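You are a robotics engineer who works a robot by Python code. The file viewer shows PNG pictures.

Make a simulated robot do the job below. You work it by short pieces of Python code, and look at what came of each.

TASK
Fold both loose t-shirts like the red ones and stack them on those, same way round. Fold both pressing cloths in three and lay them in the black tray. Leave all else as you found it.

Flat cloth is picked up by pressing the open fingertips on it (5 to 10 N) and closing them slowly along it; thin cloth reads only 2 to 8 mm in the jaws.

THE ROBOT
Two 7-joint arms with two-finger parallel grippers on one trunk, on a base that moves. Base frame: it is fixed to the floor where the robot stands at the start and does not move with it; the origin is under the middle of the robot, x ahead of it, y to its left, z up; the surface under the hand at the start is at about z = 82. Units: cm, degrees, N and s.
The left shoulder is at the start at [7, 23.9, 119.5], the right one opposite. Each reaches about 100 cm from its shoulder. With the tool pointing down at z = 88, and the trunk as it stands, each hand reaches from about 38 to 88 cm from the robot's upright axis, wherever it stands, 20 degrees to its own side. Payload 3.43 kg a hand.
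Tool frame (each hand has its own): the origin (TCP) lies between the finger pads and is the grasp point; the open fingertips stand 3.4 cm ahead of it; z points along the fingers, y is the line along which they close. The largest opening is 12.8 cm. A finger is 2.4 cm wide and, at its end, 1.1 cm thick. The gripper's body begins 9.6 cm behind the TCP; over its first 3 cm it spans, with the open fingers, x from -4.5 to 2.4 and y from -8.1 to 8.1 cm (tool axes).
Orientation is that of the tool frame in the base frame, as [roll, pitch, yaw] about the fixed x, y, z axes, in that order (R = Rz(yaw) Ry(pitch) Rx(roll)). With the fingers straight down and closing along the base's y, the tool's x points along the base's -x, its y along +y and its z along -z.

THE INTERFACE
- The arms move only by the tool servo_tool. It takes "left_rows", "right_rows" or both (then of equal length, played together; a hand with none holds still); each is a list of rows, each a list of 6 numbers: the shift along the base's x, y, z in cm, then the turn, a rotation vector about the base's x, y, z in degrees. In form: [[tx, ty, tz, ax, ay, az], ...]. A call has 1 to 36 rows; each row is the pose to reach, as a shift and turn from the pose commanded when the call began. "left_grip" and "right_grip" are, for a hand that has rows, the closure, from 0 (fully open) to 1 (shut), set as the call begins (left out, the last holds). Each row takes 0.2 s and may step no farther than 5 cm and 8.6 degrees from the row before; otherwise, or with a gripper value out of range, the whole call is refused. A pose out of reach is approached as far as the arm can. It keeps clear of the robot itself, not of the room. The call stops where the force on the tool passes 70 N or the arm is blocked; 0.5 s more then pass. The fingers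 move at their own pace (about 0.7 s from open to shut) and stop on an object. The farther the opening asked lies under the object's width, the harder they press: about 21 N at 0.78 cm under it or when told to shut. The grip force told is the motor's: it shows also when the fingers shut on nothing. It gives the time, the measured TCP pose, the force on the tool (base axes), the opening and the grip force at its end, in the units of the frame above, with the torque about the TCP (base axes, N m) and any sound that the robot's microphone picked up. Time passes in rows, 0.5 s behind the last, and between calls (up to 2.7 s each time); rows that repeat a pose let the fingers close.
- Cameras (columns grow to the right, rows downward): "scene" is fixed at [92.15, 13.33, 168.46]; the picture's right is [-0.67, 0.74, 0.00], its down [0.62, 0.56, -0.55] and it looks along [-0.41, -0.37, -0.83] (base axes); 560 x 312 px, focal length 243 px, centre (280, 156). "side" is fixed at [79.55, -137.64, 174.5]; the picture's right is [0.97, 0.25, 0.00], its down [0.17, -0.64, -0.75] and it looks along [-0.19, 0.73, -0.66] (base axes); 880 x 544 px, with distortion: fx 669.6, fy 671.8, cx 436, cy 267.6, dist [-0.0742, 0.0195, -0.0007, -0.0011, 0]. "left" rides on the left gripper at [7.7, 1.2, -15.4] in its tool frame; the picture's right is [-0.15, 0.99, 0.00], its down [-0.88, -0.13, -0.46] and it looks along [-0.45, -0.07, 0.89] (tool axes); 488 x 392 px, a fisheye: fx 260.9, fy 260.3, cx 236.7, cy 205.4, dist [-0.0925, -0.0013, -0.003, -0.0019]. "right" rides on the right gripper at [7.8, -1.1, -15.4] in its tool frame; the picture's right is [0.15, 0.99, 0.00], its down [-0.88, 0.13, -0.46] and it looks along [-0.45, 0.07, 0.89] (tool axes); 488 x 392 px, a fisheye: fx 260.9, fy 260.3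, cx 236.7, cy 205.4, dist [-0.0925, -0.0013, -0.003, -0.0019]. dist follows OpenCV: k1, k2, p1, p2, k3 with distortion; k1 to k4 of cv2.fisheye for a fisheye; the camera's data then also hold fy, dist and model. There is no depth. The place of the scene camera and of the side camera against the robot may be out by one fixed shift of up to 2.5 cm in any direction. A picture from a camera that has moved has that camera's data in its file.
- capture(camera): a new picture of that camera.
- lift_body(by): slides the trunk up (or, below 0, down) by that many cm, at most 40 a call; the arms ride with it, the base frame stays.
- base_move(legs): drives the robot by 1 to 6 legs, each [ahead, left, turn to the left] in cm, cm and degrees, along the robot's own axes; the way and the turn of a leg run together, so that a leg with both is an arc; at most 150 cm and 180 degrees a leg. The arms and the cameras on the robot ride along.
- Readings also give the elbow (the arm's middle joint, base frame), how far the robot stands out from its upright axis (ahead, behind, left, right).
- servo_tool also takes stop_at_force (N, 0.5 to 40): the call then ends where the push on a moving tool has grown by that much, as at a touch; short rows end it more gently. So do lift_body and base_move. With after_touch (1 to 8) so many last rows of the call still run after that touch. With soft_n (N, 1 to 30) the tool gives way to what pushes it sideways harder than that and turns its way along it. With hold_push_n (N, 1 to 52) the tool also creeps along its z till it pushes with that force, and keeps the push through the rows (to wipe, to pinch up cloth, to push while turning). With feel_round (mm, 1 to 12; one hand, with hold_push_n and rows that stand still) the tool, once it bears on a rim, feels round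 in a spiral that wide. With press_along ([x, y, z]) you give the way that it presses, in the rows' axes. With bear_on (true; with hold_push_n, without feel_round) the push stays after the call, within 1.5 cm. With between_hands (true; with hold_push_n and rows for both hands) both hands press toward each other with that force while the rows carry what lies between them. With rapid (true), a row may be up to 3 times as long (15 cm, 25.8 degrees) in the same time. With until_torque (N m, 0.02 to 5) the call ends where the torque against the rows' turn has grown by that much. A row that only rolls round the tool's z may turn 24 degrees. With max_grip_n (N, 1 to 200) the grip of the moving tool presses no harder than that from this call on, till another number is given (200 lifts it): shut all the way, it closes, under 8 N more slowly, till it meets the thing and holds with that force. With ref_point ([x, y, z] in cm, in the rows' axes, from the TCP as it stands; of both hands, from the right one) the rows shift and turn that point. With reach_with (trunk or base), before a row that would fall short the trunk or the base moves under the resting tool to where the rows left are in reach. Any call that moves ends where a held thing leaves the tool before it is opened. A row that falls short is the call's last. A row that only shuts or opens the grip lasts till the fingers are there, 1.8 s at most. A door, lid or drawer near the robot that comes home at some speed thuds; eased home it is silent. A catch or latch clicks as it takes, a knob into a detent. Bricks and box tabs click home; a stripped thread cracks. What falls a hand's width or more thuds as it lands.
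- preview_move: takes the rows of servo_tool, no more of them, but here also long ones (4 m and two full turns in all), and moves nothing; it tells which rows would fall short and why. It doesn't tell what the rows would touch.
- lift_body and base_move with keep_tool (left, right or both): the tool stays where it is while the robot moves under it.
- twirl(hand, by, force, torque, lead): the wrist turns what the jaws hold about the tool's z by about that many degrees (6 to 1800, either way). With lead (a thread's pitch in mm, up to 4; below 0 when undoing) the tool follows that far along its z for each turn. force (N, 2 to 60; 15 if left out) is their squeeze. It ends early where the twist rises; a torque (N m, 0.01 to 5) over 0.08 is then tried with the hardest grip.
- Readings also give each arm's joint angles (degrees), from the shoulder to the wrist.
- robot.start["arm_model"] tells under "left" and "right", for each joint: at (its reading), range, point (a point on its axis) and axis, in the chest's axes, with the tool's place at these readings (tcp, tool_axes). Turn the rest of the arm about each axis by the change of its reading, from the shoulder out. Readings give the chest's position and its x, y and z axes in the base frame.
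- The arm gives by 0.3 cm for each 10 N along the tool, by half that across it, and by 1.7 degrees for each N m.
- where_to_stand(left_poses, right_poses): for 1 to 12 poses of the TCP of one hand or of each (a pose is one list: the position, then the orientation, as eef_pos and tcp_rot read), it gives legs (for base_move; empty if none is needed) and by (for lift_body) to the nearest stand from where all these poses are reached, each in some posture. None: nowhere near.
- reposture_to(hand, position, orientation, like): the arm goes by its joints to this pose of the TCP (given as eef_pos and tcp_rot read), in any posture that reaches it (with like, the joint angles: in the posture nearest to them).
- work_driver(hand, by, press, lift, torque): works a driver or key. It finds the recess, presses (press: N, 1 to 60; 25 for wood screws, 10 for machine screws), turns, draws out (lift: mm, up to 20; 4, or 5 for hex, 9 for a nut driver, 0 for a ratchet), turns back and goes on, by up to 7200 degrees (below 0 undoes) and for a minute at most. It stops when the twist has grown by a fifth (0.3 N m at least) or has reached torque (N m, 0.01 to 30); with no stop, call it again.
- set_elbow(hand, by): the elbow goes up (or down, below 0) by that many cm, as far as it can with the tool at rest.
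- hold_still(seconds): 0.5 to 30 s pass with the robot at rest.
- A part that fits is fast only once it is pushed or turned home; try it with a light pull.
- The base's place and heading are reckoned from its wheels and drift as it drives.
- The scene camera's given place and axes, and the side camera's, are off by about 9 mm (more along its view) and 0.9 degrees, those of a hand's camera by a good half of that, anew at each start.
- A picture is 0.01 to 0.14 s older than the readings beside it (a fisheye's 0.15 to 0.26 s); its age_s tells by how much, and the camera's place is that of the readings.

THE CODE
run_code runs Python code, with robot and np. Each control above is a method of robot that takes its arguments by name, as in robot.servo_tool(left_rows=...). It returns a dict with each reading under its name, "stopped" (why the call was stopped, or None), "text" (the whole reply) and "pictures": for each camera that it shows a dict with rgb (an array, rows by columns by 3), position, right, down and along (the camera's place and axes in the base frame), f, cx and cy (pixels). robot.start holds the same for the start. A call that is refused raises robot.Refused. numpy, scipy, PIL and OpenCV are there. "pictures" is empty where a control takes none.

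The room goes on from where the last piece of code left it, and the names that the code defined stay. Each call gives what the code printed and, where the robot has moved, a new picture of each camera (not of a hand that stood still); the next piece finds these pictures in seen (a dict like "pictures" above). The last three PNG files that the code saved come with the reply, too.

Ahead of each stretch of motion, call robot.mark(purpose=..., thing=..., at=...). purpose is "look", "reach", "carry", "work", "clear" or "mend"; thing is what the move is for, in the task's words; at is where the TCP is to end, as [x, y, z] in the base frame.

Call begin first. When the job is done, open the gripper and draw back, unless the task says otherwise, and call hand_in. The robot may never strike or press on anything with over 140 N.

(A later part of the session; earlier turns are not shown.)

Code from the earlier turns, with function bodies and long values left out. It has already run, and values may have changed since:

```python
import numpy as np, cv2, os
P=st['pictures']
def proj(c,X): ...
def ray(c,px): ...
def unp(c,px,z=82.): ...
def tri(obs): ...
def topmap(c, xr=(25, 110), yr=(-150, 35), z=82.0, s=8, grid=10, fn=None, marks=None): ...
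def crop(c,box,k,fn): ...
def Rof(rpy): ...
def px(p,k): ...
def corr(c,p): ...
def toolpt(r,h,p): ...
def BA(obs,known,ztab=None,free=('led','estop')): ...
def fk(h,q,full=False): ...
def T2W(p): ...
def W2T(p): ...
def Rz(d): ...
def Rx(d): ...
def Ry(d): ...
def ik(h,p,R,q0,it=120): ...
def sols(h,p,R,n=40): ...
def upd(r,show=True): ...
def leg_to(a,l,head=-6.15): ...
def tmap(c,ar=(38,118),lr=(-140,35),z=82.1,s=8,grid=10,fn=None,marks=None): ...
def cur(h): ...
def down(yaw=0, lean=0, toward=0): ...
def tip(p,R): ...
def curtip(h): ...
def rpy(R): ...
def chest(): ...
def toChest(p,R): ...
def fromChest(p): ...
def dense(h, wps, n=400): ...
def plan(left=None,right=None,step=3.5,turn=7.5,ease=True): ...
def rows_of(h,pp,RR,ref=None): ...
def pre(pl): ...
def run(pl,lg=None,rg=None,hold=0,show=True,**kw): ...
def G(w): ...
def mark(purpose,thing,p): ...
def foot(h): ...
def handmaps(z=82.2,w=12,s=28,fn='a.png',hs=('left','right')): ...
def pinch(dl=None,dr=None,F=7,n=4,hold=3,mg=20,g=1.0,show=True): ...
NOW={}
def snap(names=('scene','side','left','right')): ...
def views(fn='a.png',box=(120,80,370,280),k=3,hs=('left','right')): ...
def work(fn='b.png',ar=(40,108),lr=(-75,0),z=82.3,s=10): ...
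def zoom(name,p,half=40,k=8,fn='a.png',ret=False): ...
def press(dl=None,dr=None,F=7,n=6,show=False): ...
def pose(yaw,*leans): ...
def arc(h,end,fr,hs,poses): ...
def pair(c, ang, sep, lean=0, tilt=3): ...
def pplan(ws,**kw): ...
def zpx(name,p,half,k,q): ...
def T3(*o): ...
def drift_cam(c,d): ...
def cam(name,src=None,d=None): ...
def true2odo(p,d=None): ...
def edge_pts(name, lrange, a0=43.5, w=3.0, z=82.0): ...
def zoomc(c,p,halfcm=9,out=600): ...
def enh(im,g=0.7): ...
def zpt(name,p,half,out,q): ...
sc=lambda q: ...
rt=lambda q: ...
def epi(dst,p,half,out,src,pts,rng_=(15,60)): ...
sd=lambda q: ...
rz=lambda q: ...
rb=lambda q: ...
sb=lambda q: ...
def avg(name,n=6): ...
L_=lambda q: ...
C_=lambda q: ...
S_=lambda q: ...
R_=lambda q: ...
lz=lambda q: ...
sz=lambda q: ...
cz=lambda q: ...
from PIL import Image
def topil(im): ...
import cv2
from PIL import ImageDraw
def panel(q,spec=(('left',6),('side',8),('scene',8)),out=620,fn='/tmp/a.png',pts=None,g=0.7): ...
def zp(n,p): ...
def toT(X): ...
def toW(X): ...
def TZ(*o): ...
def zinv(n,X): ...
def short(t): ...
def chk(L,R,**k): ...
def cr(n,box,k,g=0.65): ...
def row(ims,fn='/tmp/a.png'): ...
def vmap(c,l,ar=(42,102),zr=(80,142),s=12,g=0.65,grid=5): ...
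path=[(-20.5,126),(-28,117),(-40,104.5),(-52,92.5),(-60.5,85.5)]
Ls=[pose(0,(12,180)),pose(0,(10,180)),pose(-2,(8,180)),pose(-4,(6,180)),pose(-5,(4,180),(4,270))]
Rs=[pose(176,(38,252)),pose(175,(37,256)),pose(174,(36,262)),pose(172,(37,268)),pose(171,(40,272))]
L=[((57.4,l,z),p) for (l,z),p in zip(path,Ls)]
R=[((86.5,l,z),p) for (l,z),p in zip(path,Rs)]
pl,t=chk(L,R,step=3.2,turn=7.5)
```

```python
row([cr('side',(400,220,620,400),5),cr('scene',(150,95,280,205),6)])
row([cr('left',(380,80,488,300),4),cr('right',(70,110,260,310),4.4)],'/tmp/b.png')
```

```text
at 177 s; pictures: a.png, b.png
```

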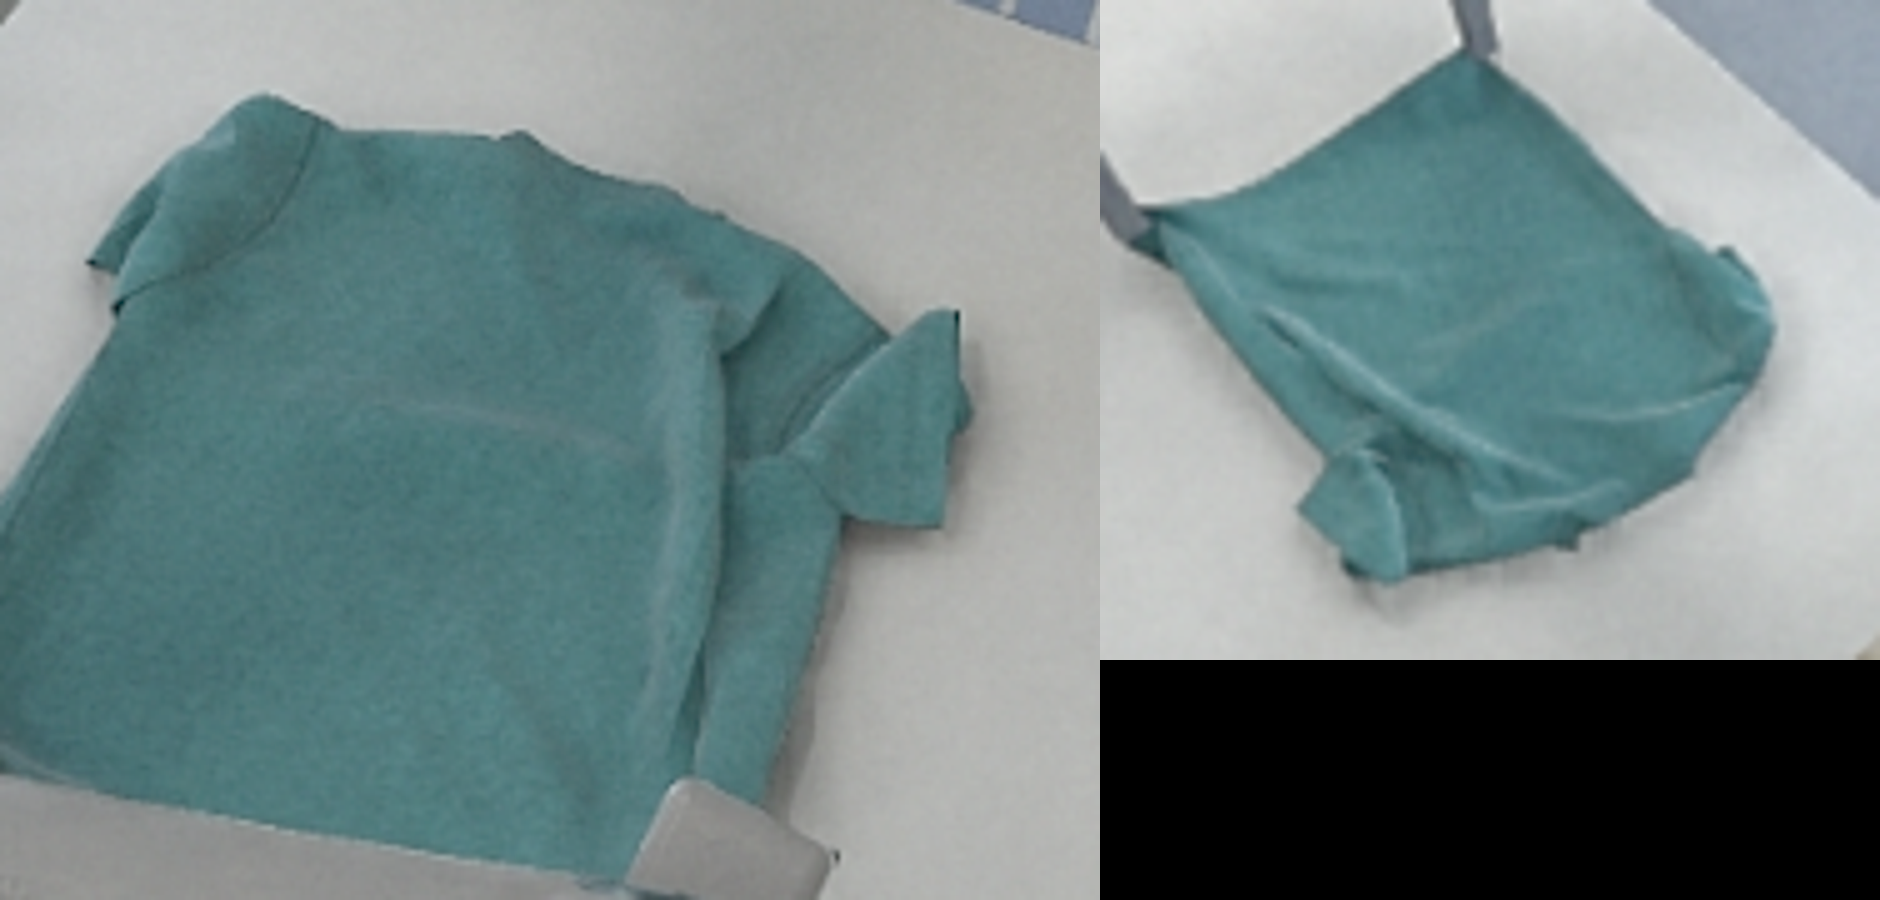

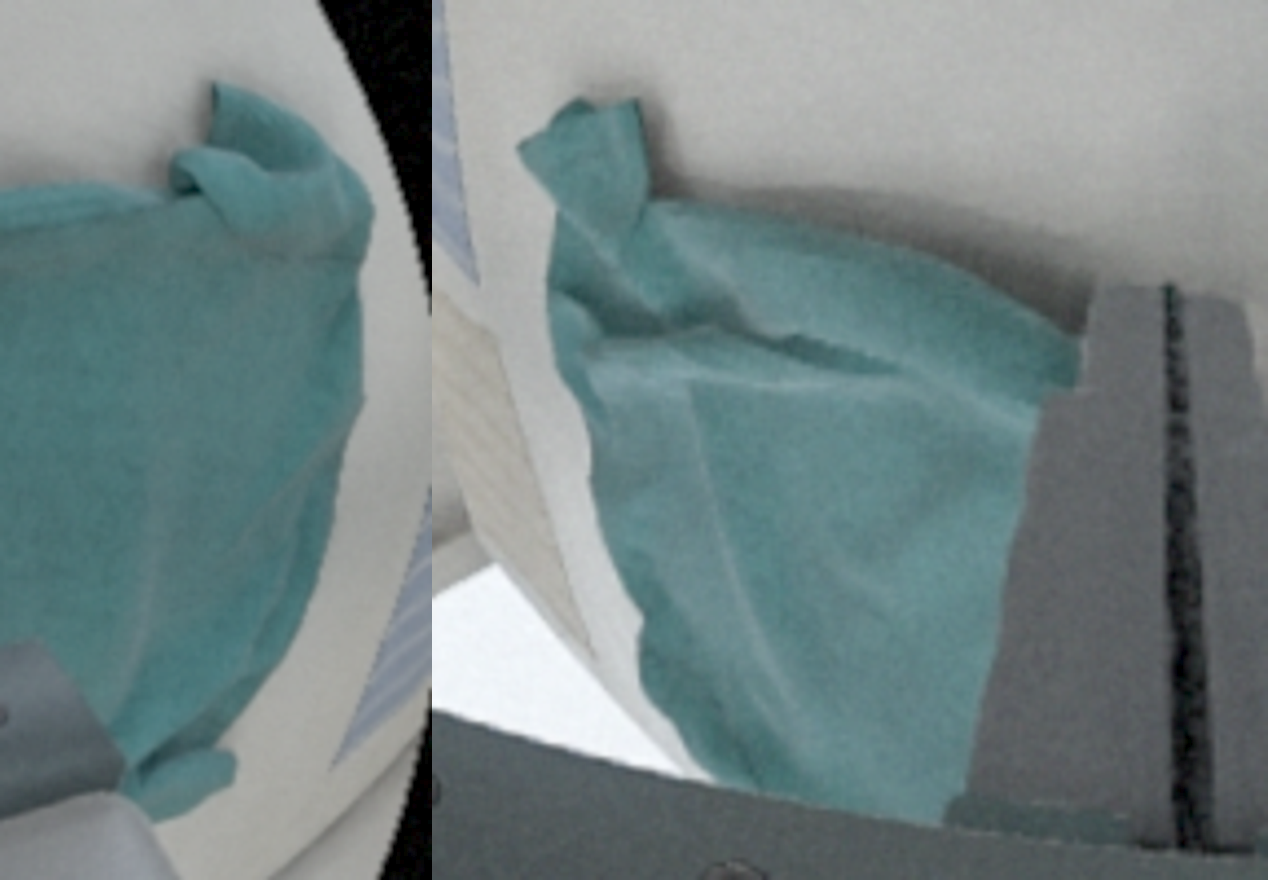

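```python
def CP(n,box,k,p): return (cam(n),np.array([box[0]+(p[0]+.5)/k-.5,box[1]+(p[1]+.5)/k-.5]))
def TO(*obs):
    X=tri(list(obs)); X=X[0] if isinstance(X,tuple) else X
    res=[np.round(np.array(proj(c,X)).ravel()[:2]-px,1).tolist() for c,px in obs]
    return np.round(toT(X),1),res
sd=lambda p:CP('side',(400,220),5,p); sc=lambda p:CP('scene',(150,95),6,(p[0]-1100,p[1])); lf=lambda p:CP('left',(380,80),4,p); rt=lambda p:CP('right',(70,110),4.4,(p[0]-432,p[1]))
print('far cuff top',TO(sd((955,312)),sc((1395,578)),rt((520,148))))
print('far cuff low',TO(sd((940,528)),sc((1300,508)),rt((637,100))))
print('far shoulder',TO(sd((970,412)),sc((1345,568)),rt((583,100))))
print('far armpit',TO(sd((842,517)),sc((1332,452)),rt((650,203))))
print('far apex',TO(sd((797,457)),sc((1375,452))))
print('near cuff low',TO(sd((88,263)),sc((1730,248)),lf((215,83))))
print('near fold low',TO(sd((113,305)),sc((1670,230)),lf((175,165))))
print('near top',TO(sd((262,95)),sc((1775,325)),lf((372,208))))
print('ridge',TO(sd((722,350)),sc((1480,495))),TO(sd((700,700)),sc((1275,318))))
```

```text
far cuff top (array([ 86.8, -24.9,  84.7]), [[-1.2, -1.4], [-0.2, -0.3], [0.9, -1.9]])
far cuff low (array([ 88.7, -34.6,  82.7]), [[-0.4, -1.3], [-0.1, -0.3], [1.2, -1.3]])
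far shoulder (array([ 88.5, -28.6,  82.9]), [[-0.6, -0.1], [0.4, -0.4], [-0.2, -1.7]])
far armpit (array([ 85.1, -36.3,  83.5]), [[-0.8, -1.1], [-0.4, 0.1], [0.9, -0.5]])
far apex (array([ 82.9, -34.2,  83.7]), [[-0.5, -0.2], [-0.2, 0.1]])
near cuff low (array([ 53.6, -33. ,  81.9]), [[-0.6, 2.7], [0.3, -0.1], [3.1, 1.5]])
near fold low (array([ 56.1, -36.5,  83.1]), [[-0.6, 4.5], [0.7, -0.3], [5.3, 2.8]])
near top (array([ 57.3, -23.6,  84.7]), [[-1.9, 2.2], [-0.5, 0.8], [2.6, 0.6]])
ridge (array([ 79. , -27.8,  82. ]), [[1.3, 0.5], [0.5, -0.4]]) (array([ 82.6, -47.8,  84.5]), [[-0.9, -0.3], [-0.3, 0.2]])
at 177 s; pictures: none, as the robot has not moved
```

```python
im=tmap(cam('side',P,np.zeros(3)),ar=(40,112),lr=(-85,0),z=82.3,s=11,grid=5,fn='/tmp/a.png')
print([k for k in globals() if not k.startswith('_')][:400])
```

```text
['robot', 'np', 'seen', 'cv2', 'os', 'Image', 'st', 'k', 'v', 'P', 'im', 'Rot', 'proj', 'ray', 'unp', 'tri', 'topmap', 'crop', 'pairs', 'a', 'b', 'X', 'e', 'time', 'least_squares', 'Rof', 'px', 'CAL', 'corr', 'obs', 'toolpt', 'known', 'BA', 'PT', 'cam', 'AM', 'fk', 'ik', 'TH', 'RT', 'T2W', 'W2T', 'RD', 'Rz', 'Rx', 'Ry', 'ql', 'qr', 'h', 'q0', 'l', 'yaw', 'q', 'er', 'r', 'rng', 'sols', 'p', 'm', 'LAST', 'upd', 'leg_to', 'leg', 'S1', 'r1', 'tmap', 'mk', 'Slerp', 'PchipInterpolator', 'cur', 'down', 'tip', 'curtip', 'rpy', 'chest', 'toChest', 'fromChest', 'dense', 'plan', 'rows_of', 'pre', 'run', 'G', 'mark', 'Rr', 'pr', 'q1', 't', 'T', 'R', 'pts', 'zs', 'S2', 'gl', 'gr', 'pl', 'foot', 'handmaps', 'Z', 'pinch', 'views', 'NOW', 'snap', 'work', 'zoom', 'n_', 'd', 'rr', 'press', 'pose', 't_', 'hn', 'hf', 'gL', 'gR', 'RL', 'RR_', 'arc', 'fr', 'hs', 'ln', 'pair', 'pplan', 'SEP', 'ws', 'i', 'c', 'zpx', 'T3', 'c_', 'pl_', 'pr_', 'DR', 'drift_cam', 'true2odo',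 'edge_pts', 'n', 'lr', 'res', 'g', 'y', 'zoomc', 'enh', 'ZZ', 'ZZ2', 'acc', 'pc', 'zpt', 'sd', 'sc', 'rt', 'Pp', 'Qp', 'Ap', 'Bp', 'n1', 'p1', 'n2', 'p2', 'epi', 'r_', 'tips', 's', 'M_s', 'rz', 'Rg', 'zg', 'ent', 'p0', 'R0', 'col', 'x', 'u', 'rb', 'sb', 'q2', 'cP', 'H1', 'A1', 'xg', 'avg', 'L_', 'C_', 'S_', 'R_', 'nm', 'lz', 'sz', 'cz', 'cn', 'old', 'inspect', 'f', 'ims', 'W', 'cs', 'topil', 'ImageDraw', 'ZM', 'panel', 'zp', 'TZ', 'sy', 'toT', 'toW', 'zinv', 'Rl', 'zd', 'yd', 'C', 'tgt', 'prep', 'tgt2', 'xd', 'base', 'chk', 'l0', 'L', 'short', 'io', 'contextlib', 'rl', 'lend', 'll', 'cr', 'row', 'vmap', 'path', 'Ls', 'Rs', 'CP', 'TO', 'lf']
at 177 s; pictures: a.png
```

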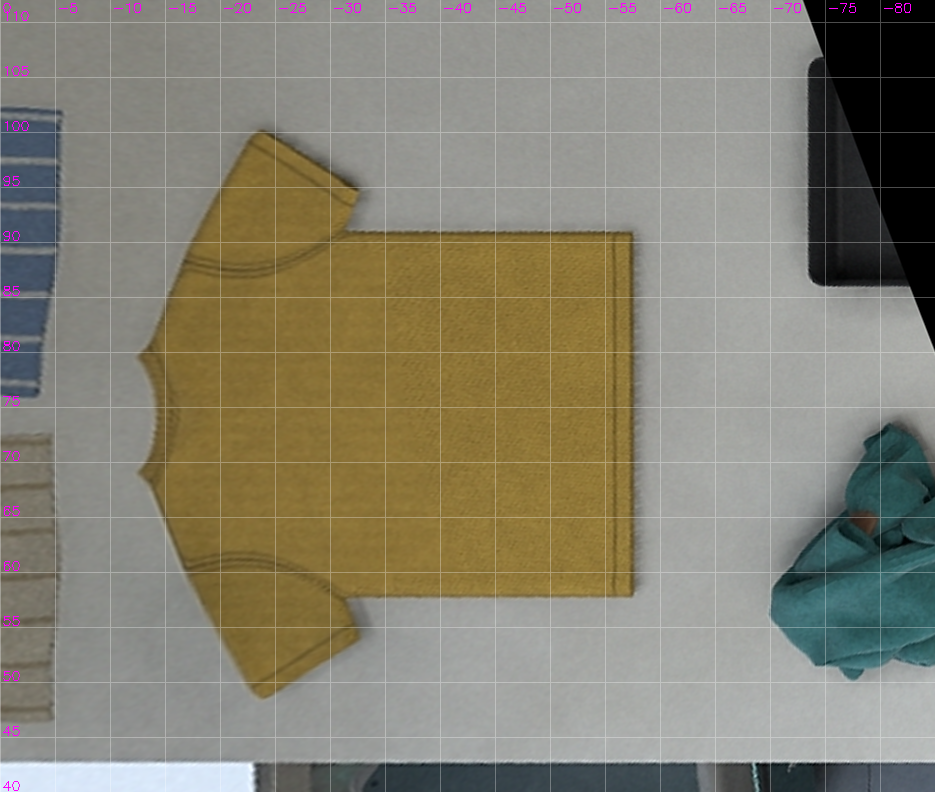

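```python
L0=[((57.2,-61.2,83.7),pose(-5,(3,180),(4,270)))]
R0=[((87.2,-62.0,84.3),pose(168,(42,272)))]
Lrel=[((56.2,-63.0,84.0),pose(-5,(3,180),(2,270))),((55,-62,89),pose(-4,(2,180))),((54,-46,90),pose(0)),((53.9,-32,85.2),pose(0))]
Rrel=[((87.8,-65.5,84.6),pose(166,(36,272))),((88,-65,90),pose(166,(28,268))),((87.5,-47,92),pose(175,(16,230))),((86.4,-29.3,87),pose(188,(8,188)))]
pl,t=chk(L0+Lrel,R0+Rrel,step=5,turn=8.5,ease=False); print(t)
for Rend in (pose(150,(0,150)),pose(150,(12,150)),pose(150,(20,150))):
  pl,t=chk(L0+Lrel+[((54,-32,82.3),pose(0)),((46.5,-30,83),pose(-20))],R0+Rrel+[((86.4,-29.3,82.8),pose(188,(8,188))),((94.5,-33.5,82.3),Rend)],step=5,turn=8.5,ease=False); print(t)
```

```text
OK
[('right', 'row 15, 16, 17', 'row 15: the arm is stretched', '1.5', '4.0')]
[('right', 'row 16, 17', 'row 16: the arm is stretched', '1.0', '3.0')]
OK
at 177 s; pictures: scene, side
```

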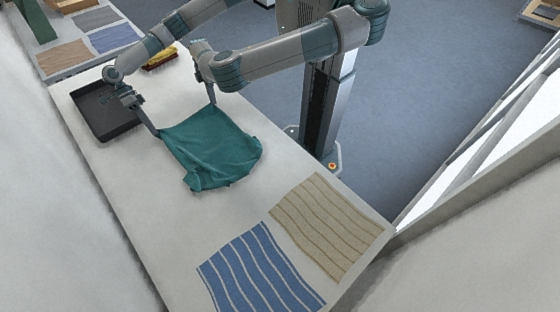

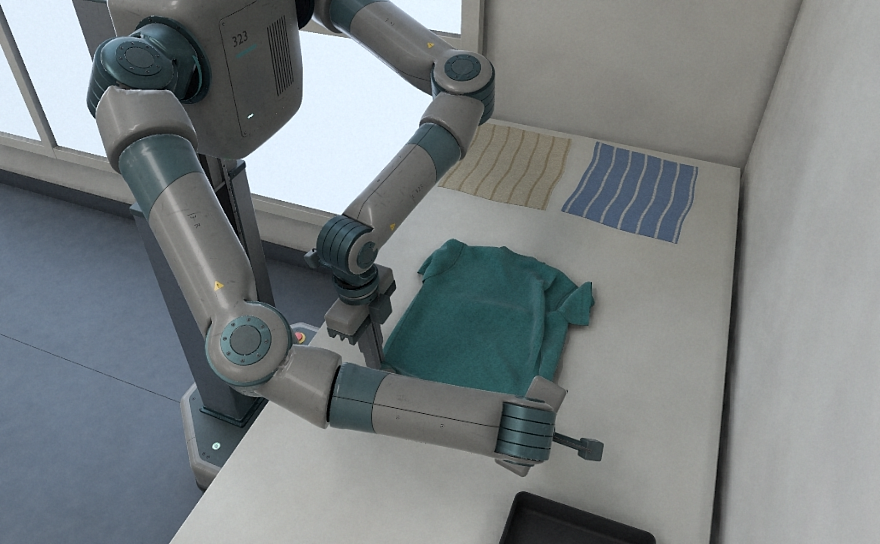

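```python
pl,t=chk(L0,R0,step=1.2,turn=5); print(t)
r=run(pl,show=False)
mark('reach','teal t-shirt',Lrel[-1][0])
Lr=[L0[0]]+Lrel; Rr_=[R0[0]]+Rrel
pl,t=chk(Lrel,Rrel,step=3.0,turn=7.5); print(t)
if t=='OK':
    r=run(pl,lg=G(3.0),rg=G(3.3))
    snap(); work('/tmp/b.png',ar=(40,108),lr=(-75,0),z=82.3,s=10); handmaps(z=82.3,w=12,s=28,fn='/tmp/a.png')
```

```text
OK
OK
stopped: None | t 183.5
  left T [ 53.96 -31.93  88.64] rot [-179.8, -0.3, 173.7] F [0.1, -0.2, 0.2] gap 2.95 gf 0.0 q [82, 21, -114, 126, 67, -74, 110]
  right T [ 85.91 -29.36  90.42] rot [179.8, -8.2, 1.9] F [0.0, 0.7, -0.3] gap 3.29 gf 0.1 q [72, -1, -85, 58, 65, -80, -128]
   left joints allow a turn about the tool's z of: [300.0, -80.0] | right joints allow a turn about the tool's z of: [330.0, -40.0] | robot x, y, heading: [10.45, -38.81, -5.8] | chest position: [10.99, -38.79, 130.44]
at 184 s; pictures: scene, right, left, side, b.png, a.png
```

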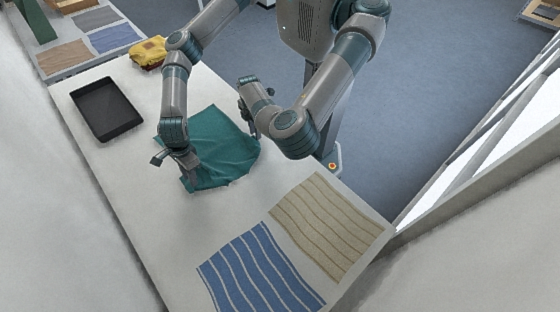

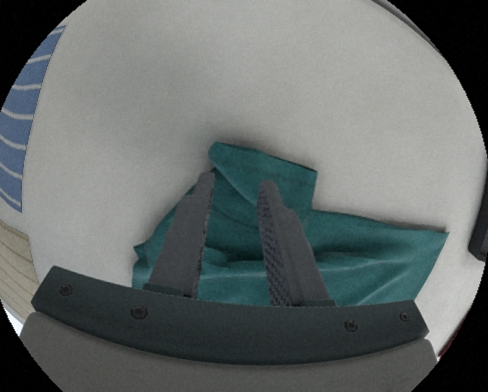

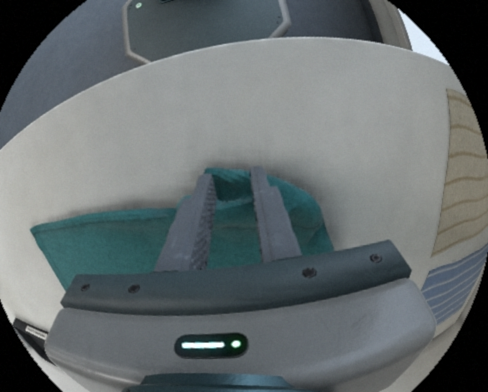

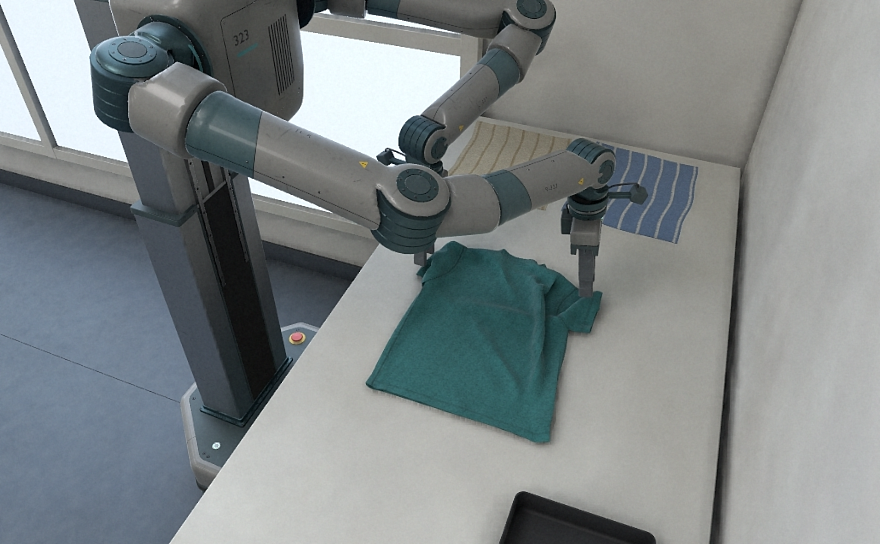

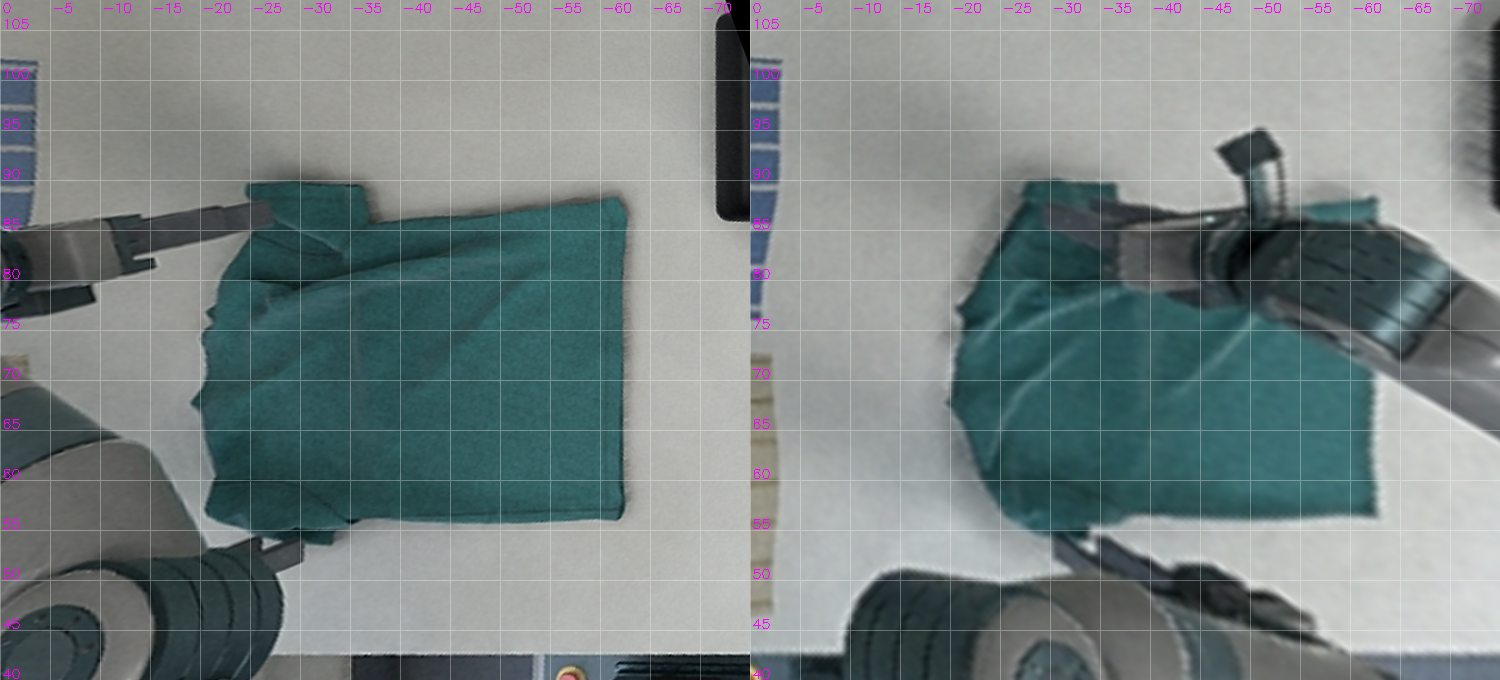

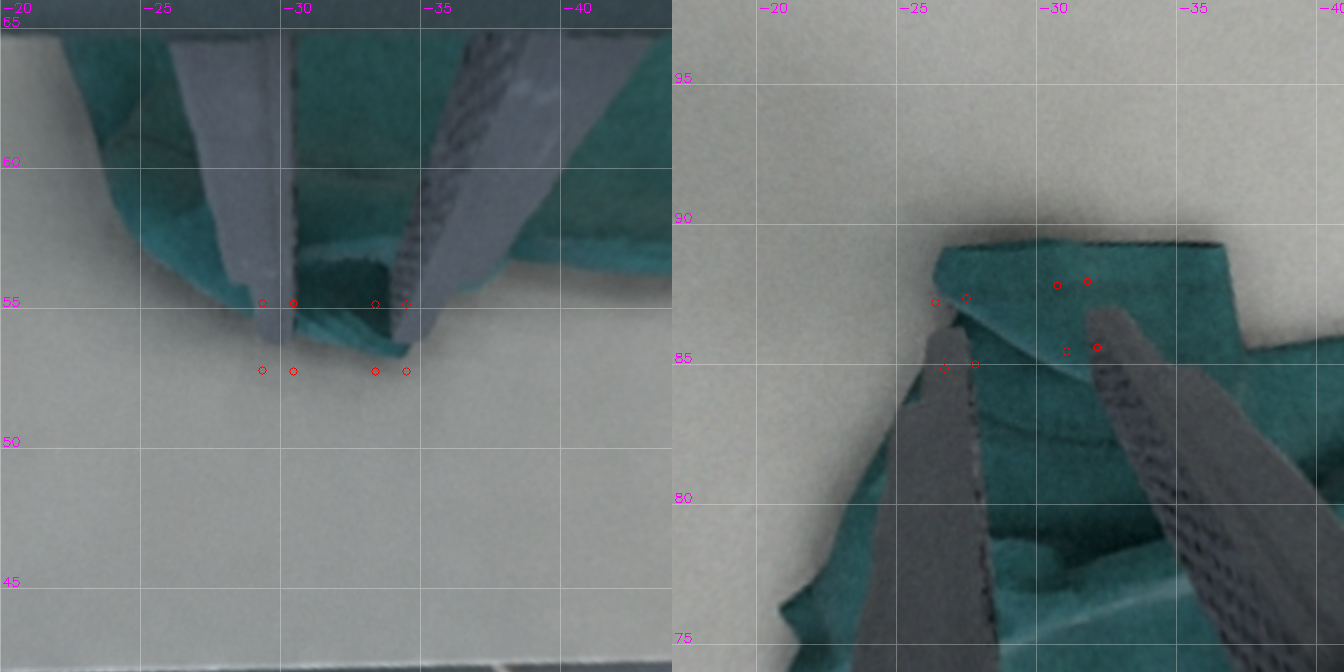

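```python
mark('reach','teal t-shirt',(54.6,-32.8,82.3))
pl,t=chk([((54.6,-32.8,83.3),pose(0))],[((87.9,-30.9,83.9),pose(180,(8,180)))],step=1.5,turn=5); print(t)
r=run(pl,show=False)
snap(); handmaps(z=82.4,w=10,s=32,fn='/tmp/a.png')
```

```text
OK
at 185 s; pictures: scene, right, left, side, a.png
```

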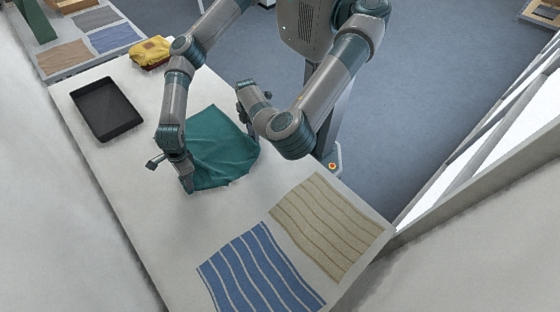

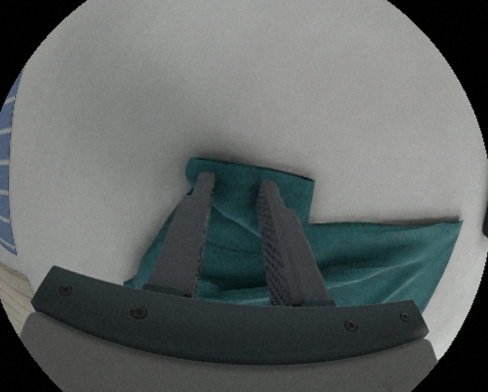

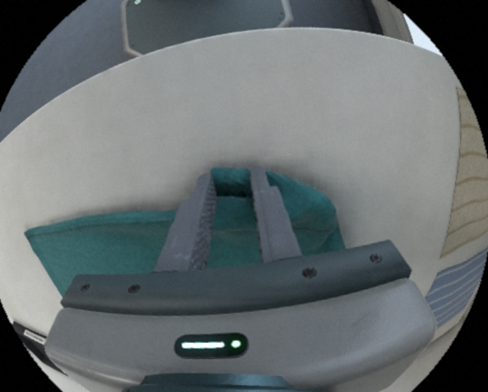

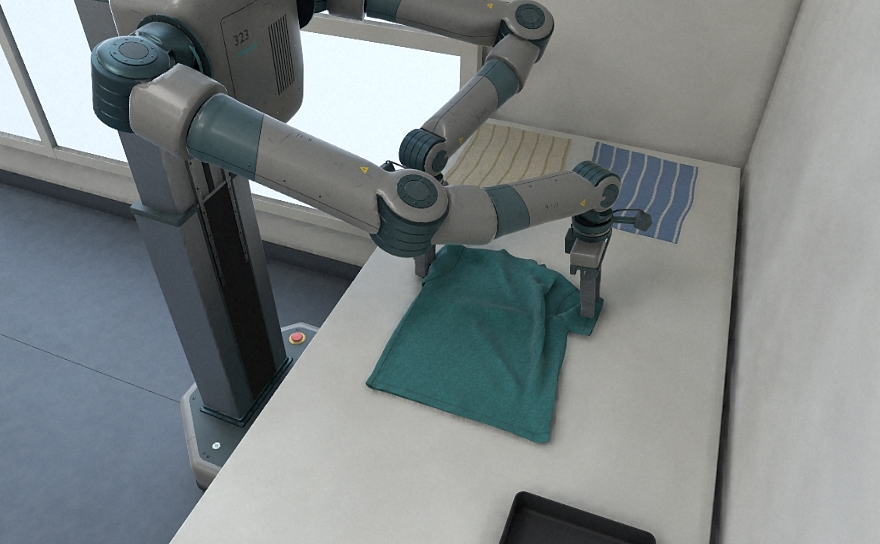

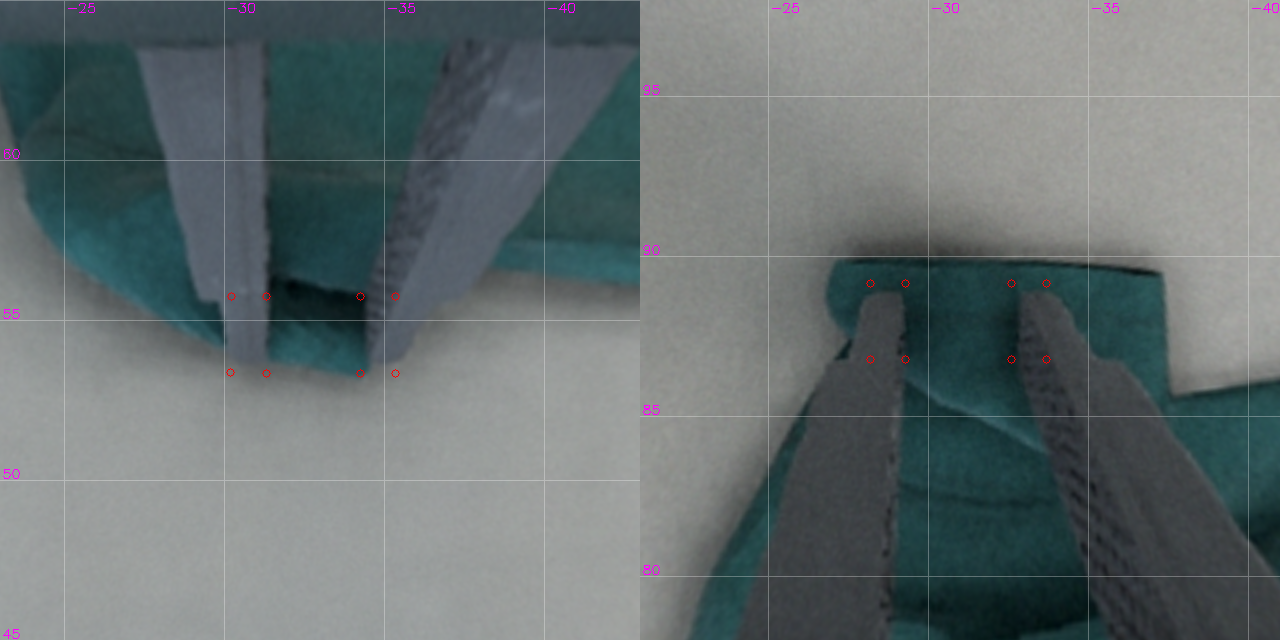

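```python
r=press((-0.25,0.1,0),(0.1,0,0),F=6,n=7,show=True)
r=pinch((0,0.8,0),None,F=7,n=4,hold=2,mg=200)
snap(); views('/tmp/a.png')
```

```text
stopped: None | t 186.7
  left T [ 54.29 -32.74  85.63] rot [179.8, 0.0, 173.7] F [0.5, 1.0, 5.0] gap 2.95 gf 0.2 q [78, 19, -115, 122, 64, -73, 109]
  right T [ 87.71 -30.93  86.35] rot [-179.8, -8.0, -6.1] F [0.1, 0.2, 2.5] gap 3.29 gf 0.1 q [70, -3, -84, 50, 64, -77, -126]
   left joints allow a turn about the tool's z of: [300.0, -90.0] | right joints allow a turn about the tool's z of: [320.0, -40.0] | robot x, y, heading: [10.45, -38.81, -5.8] | chest position: [10.92, -38.76, 130.45]
stopped: None | t 188.1
  left T [ 54.36 -31.99  85.63] rot [-179.9, 0.2, 173.9] F [0.2, -1.5, 6.6] gap 0.43 gf 6.5 q [78, 20, -115, 123, 64, -73, 109]
  right T [ 87.71 -30.95  86.32] rot [-179.8, -8.0, -6.1] F [0.0, 0.1, 3.0] gap 3.29 gf 0.0 q [70, -3, -84, 50, 64, -77, -126]
   left joints allow a turn about the tool's z of: [300.0, -90.0] | robot x, y, heading: [10.45, -38.81, -5.8] | chest position: [10.89, -38.79, 130.44]
at 188 s; pictures: scene, right, left, side, a.png
```

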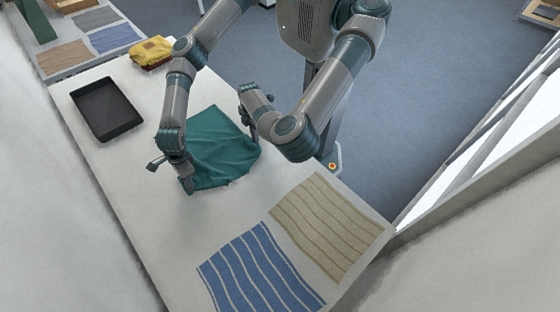

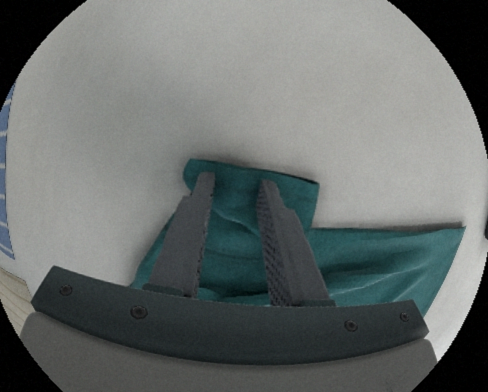

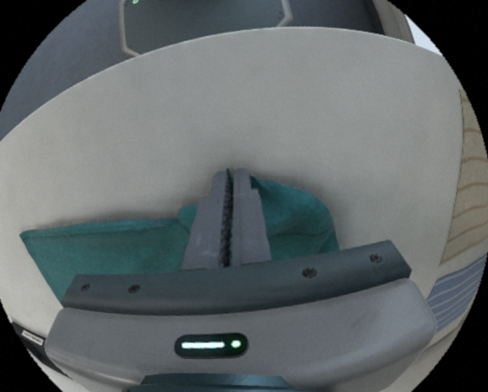

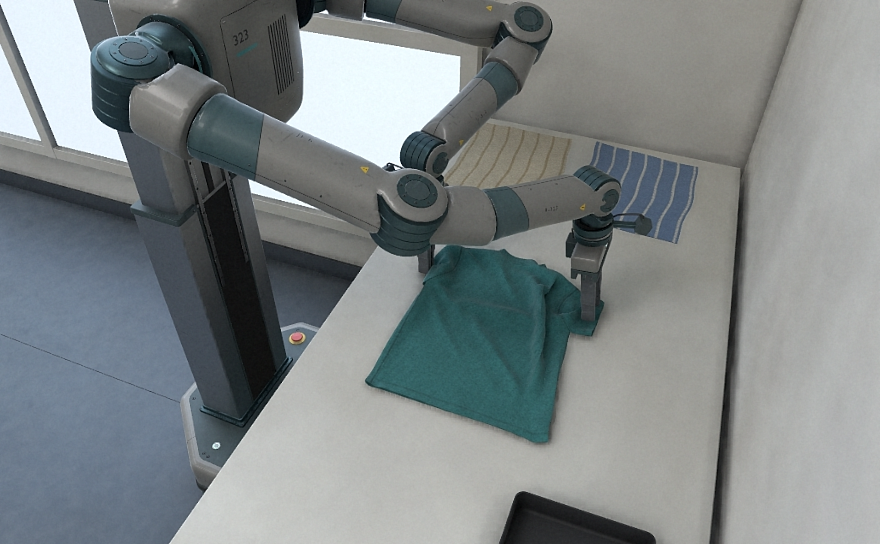

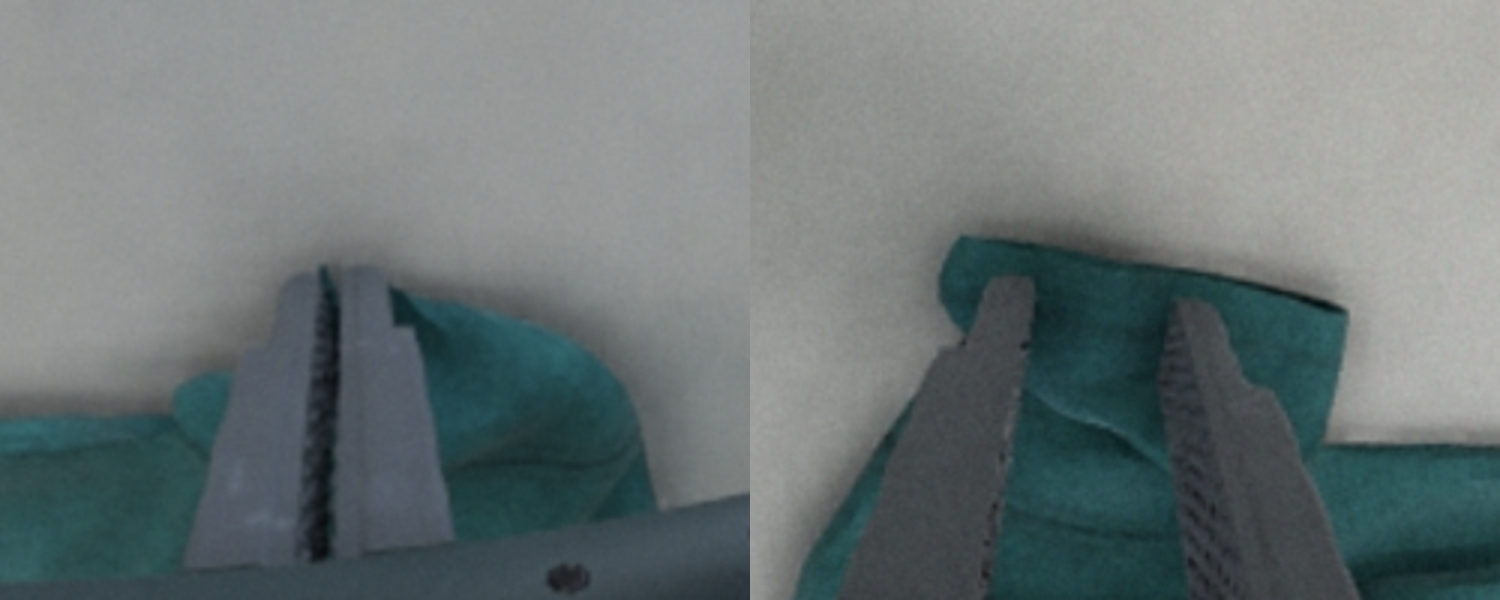

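```python
mark('work','teal t-shirt',(50.4,-30.2,83))
pl=plan(left=[((53.6,-31.6,83.6),pose(-10)),((51.5,-30.6,84.2),pose(-32)),((50.3,-30.2,83.0),pose(-42))],step=1.3,turn=7); t=pre(pl)
if 'short' not in t:
    r=run(pl)
    p0,R0_=curtip('right')
    pl=plan(right=[((94.6,-33.9,p0[2]),pose(150,(20,150)))],step=0.9,turn=4); t=pre(pl)
    if 'short' not in t:
        r=run(pl,hold_push_n=4,press_along=[0,0,-1])
snap(); work('/tmp/b.png',ar=(40,108),lr=(-75,0),z=82.3,s=10); handmaps(z=82.3,w=12,s=28,fn='/tmp/a.png')
```

```text
rows 8 | every row is in reach
stopped: None | t 190.2
  left T [ 50.3  -30.12  86.2 ] rot [-180.0, -0.2, 132.0] F [0.2, -0.6, 1.5] gap 0.4 gf 6.4 q [83, 19, -123, 130, 61, -69, 77]
  right T [ 87.73 -30.95  86.31] rot [-179.8, -8.0, -6.1] F [-0.8, 0.2, 3.0] gap 3.29 gf 0.0 q [70, -3, -84, 50, 64, -77, -126]
   left joints allow a turn about the tool's z of: [270.0, -130.0] | robot x, y, heading: [10.45, -38.81, -5.8] | chest position: [10.93, -38.78, 130.37]
rows 10 | every row is in reach
stopped: None | t 192.8
  left T [ 50.31 -30.1   86.19] rot [179.9, -0.2, 132.0] F [1.1, -0.6, 1.6] gap 0.4 gf 6.6 q [83, 19, -123, 130, 60, -69, 77]
  right T [ 93.64 -33.25  86.27] rot [-179.9, -19.7, -36.4] F [-1.5, 1.4, 2.7] gap 3.29 gf 0.0 q [70, -11, -85, 32, 53, -73, -100]
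   right joints allow a turn about the tool's z of: [280.0, -70.0] | robot x, y, heading: [10.46, -38.81, -5.8] | chest position: [10.94, -38.75, 130.37]
at 193 s; pictures: scene, right, left, side, b.png, a.png
```

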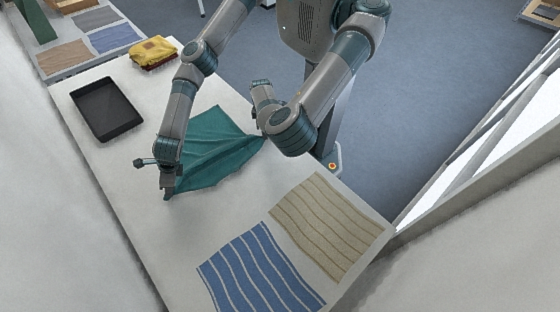

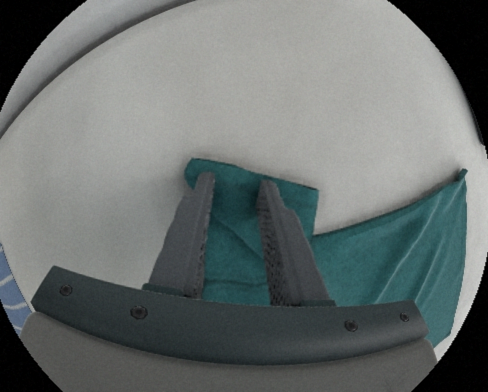

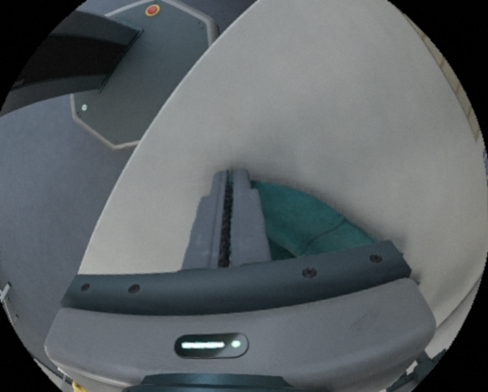

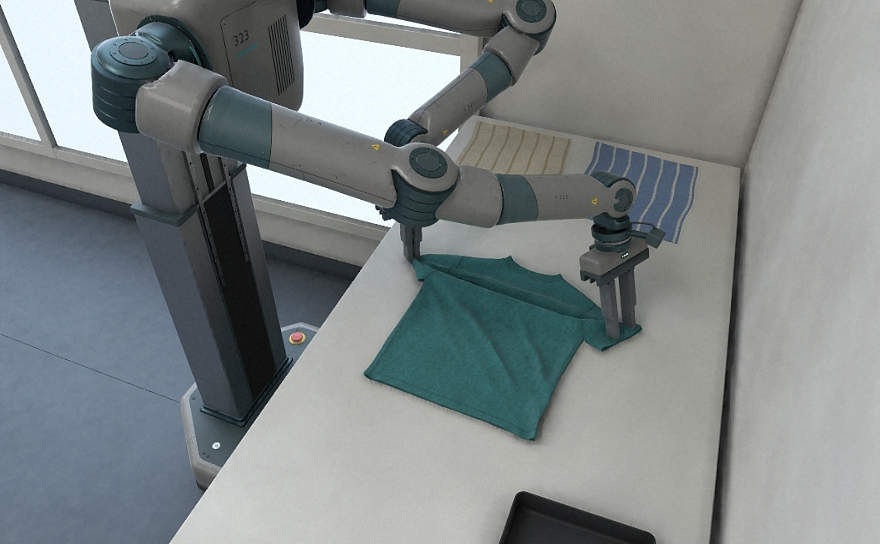

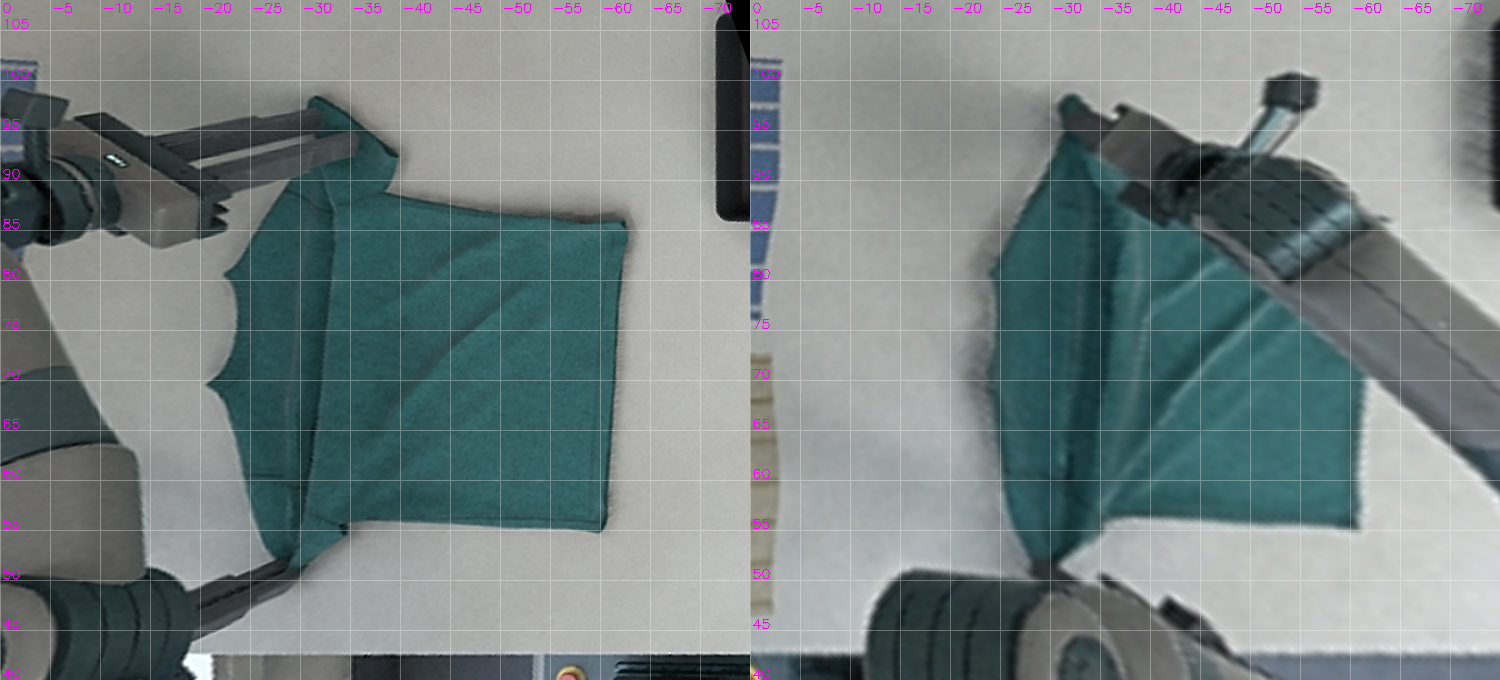

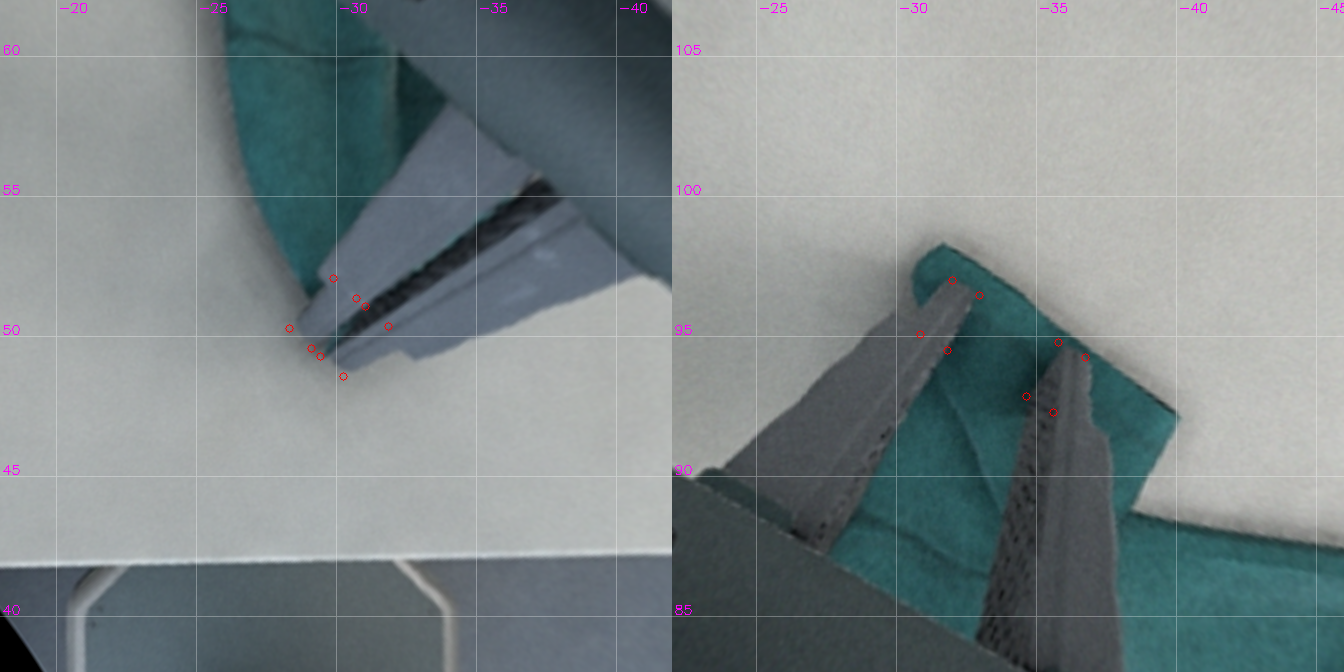

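```python
mark('reach','teal t-shirt',(56.8,-60,85))
p0,R0_=curtip('right')
pl=plan(right=[((93.6,-34.5,86.5),pose(148,(20,150))),((76,-50,91),pose(115,(8,150))),((57,-60,86),pose(86))],step=3.6,turn=7.5); t=pre(pl)
if 'short' not in t:
    r=run(pl,rg=G(3.6))
snap(); work('/tmp/b.png',ar=(40,108),lr=(-75,0),z=82.3,s=10); handmaps(z=82.3,w=12,s=28,fn='/tmp/a.png')
```

```text
rows 16 | every row is in reach
stopped: None | t 197.1
  left T [ 50.27 -30.23  86.14] rot [179.9, -0.3, 132.0] F [-0.1, -0.4, 1.7] gap 0.4 gf 7.0 q [83, 19, -123, 130, 61, -69, 77]
  right T [ 56.9  -60.1   89.25] rot [179.9, 0.0, -99.8] F [0.5, 0.4, -0.6] gap 3.58 gf 0.1 q [46, 49, -68, 130, 61, -98, -12]
   right joints allow a turn about the tool's z of: [190.0, -170.0] | robot x, y, heading: [10.45, -38.81, -5.8] | chest position: [10.83, -38.95, 130.31]
at 197 s; pictures: scene, right, side, b.png, a.png
```

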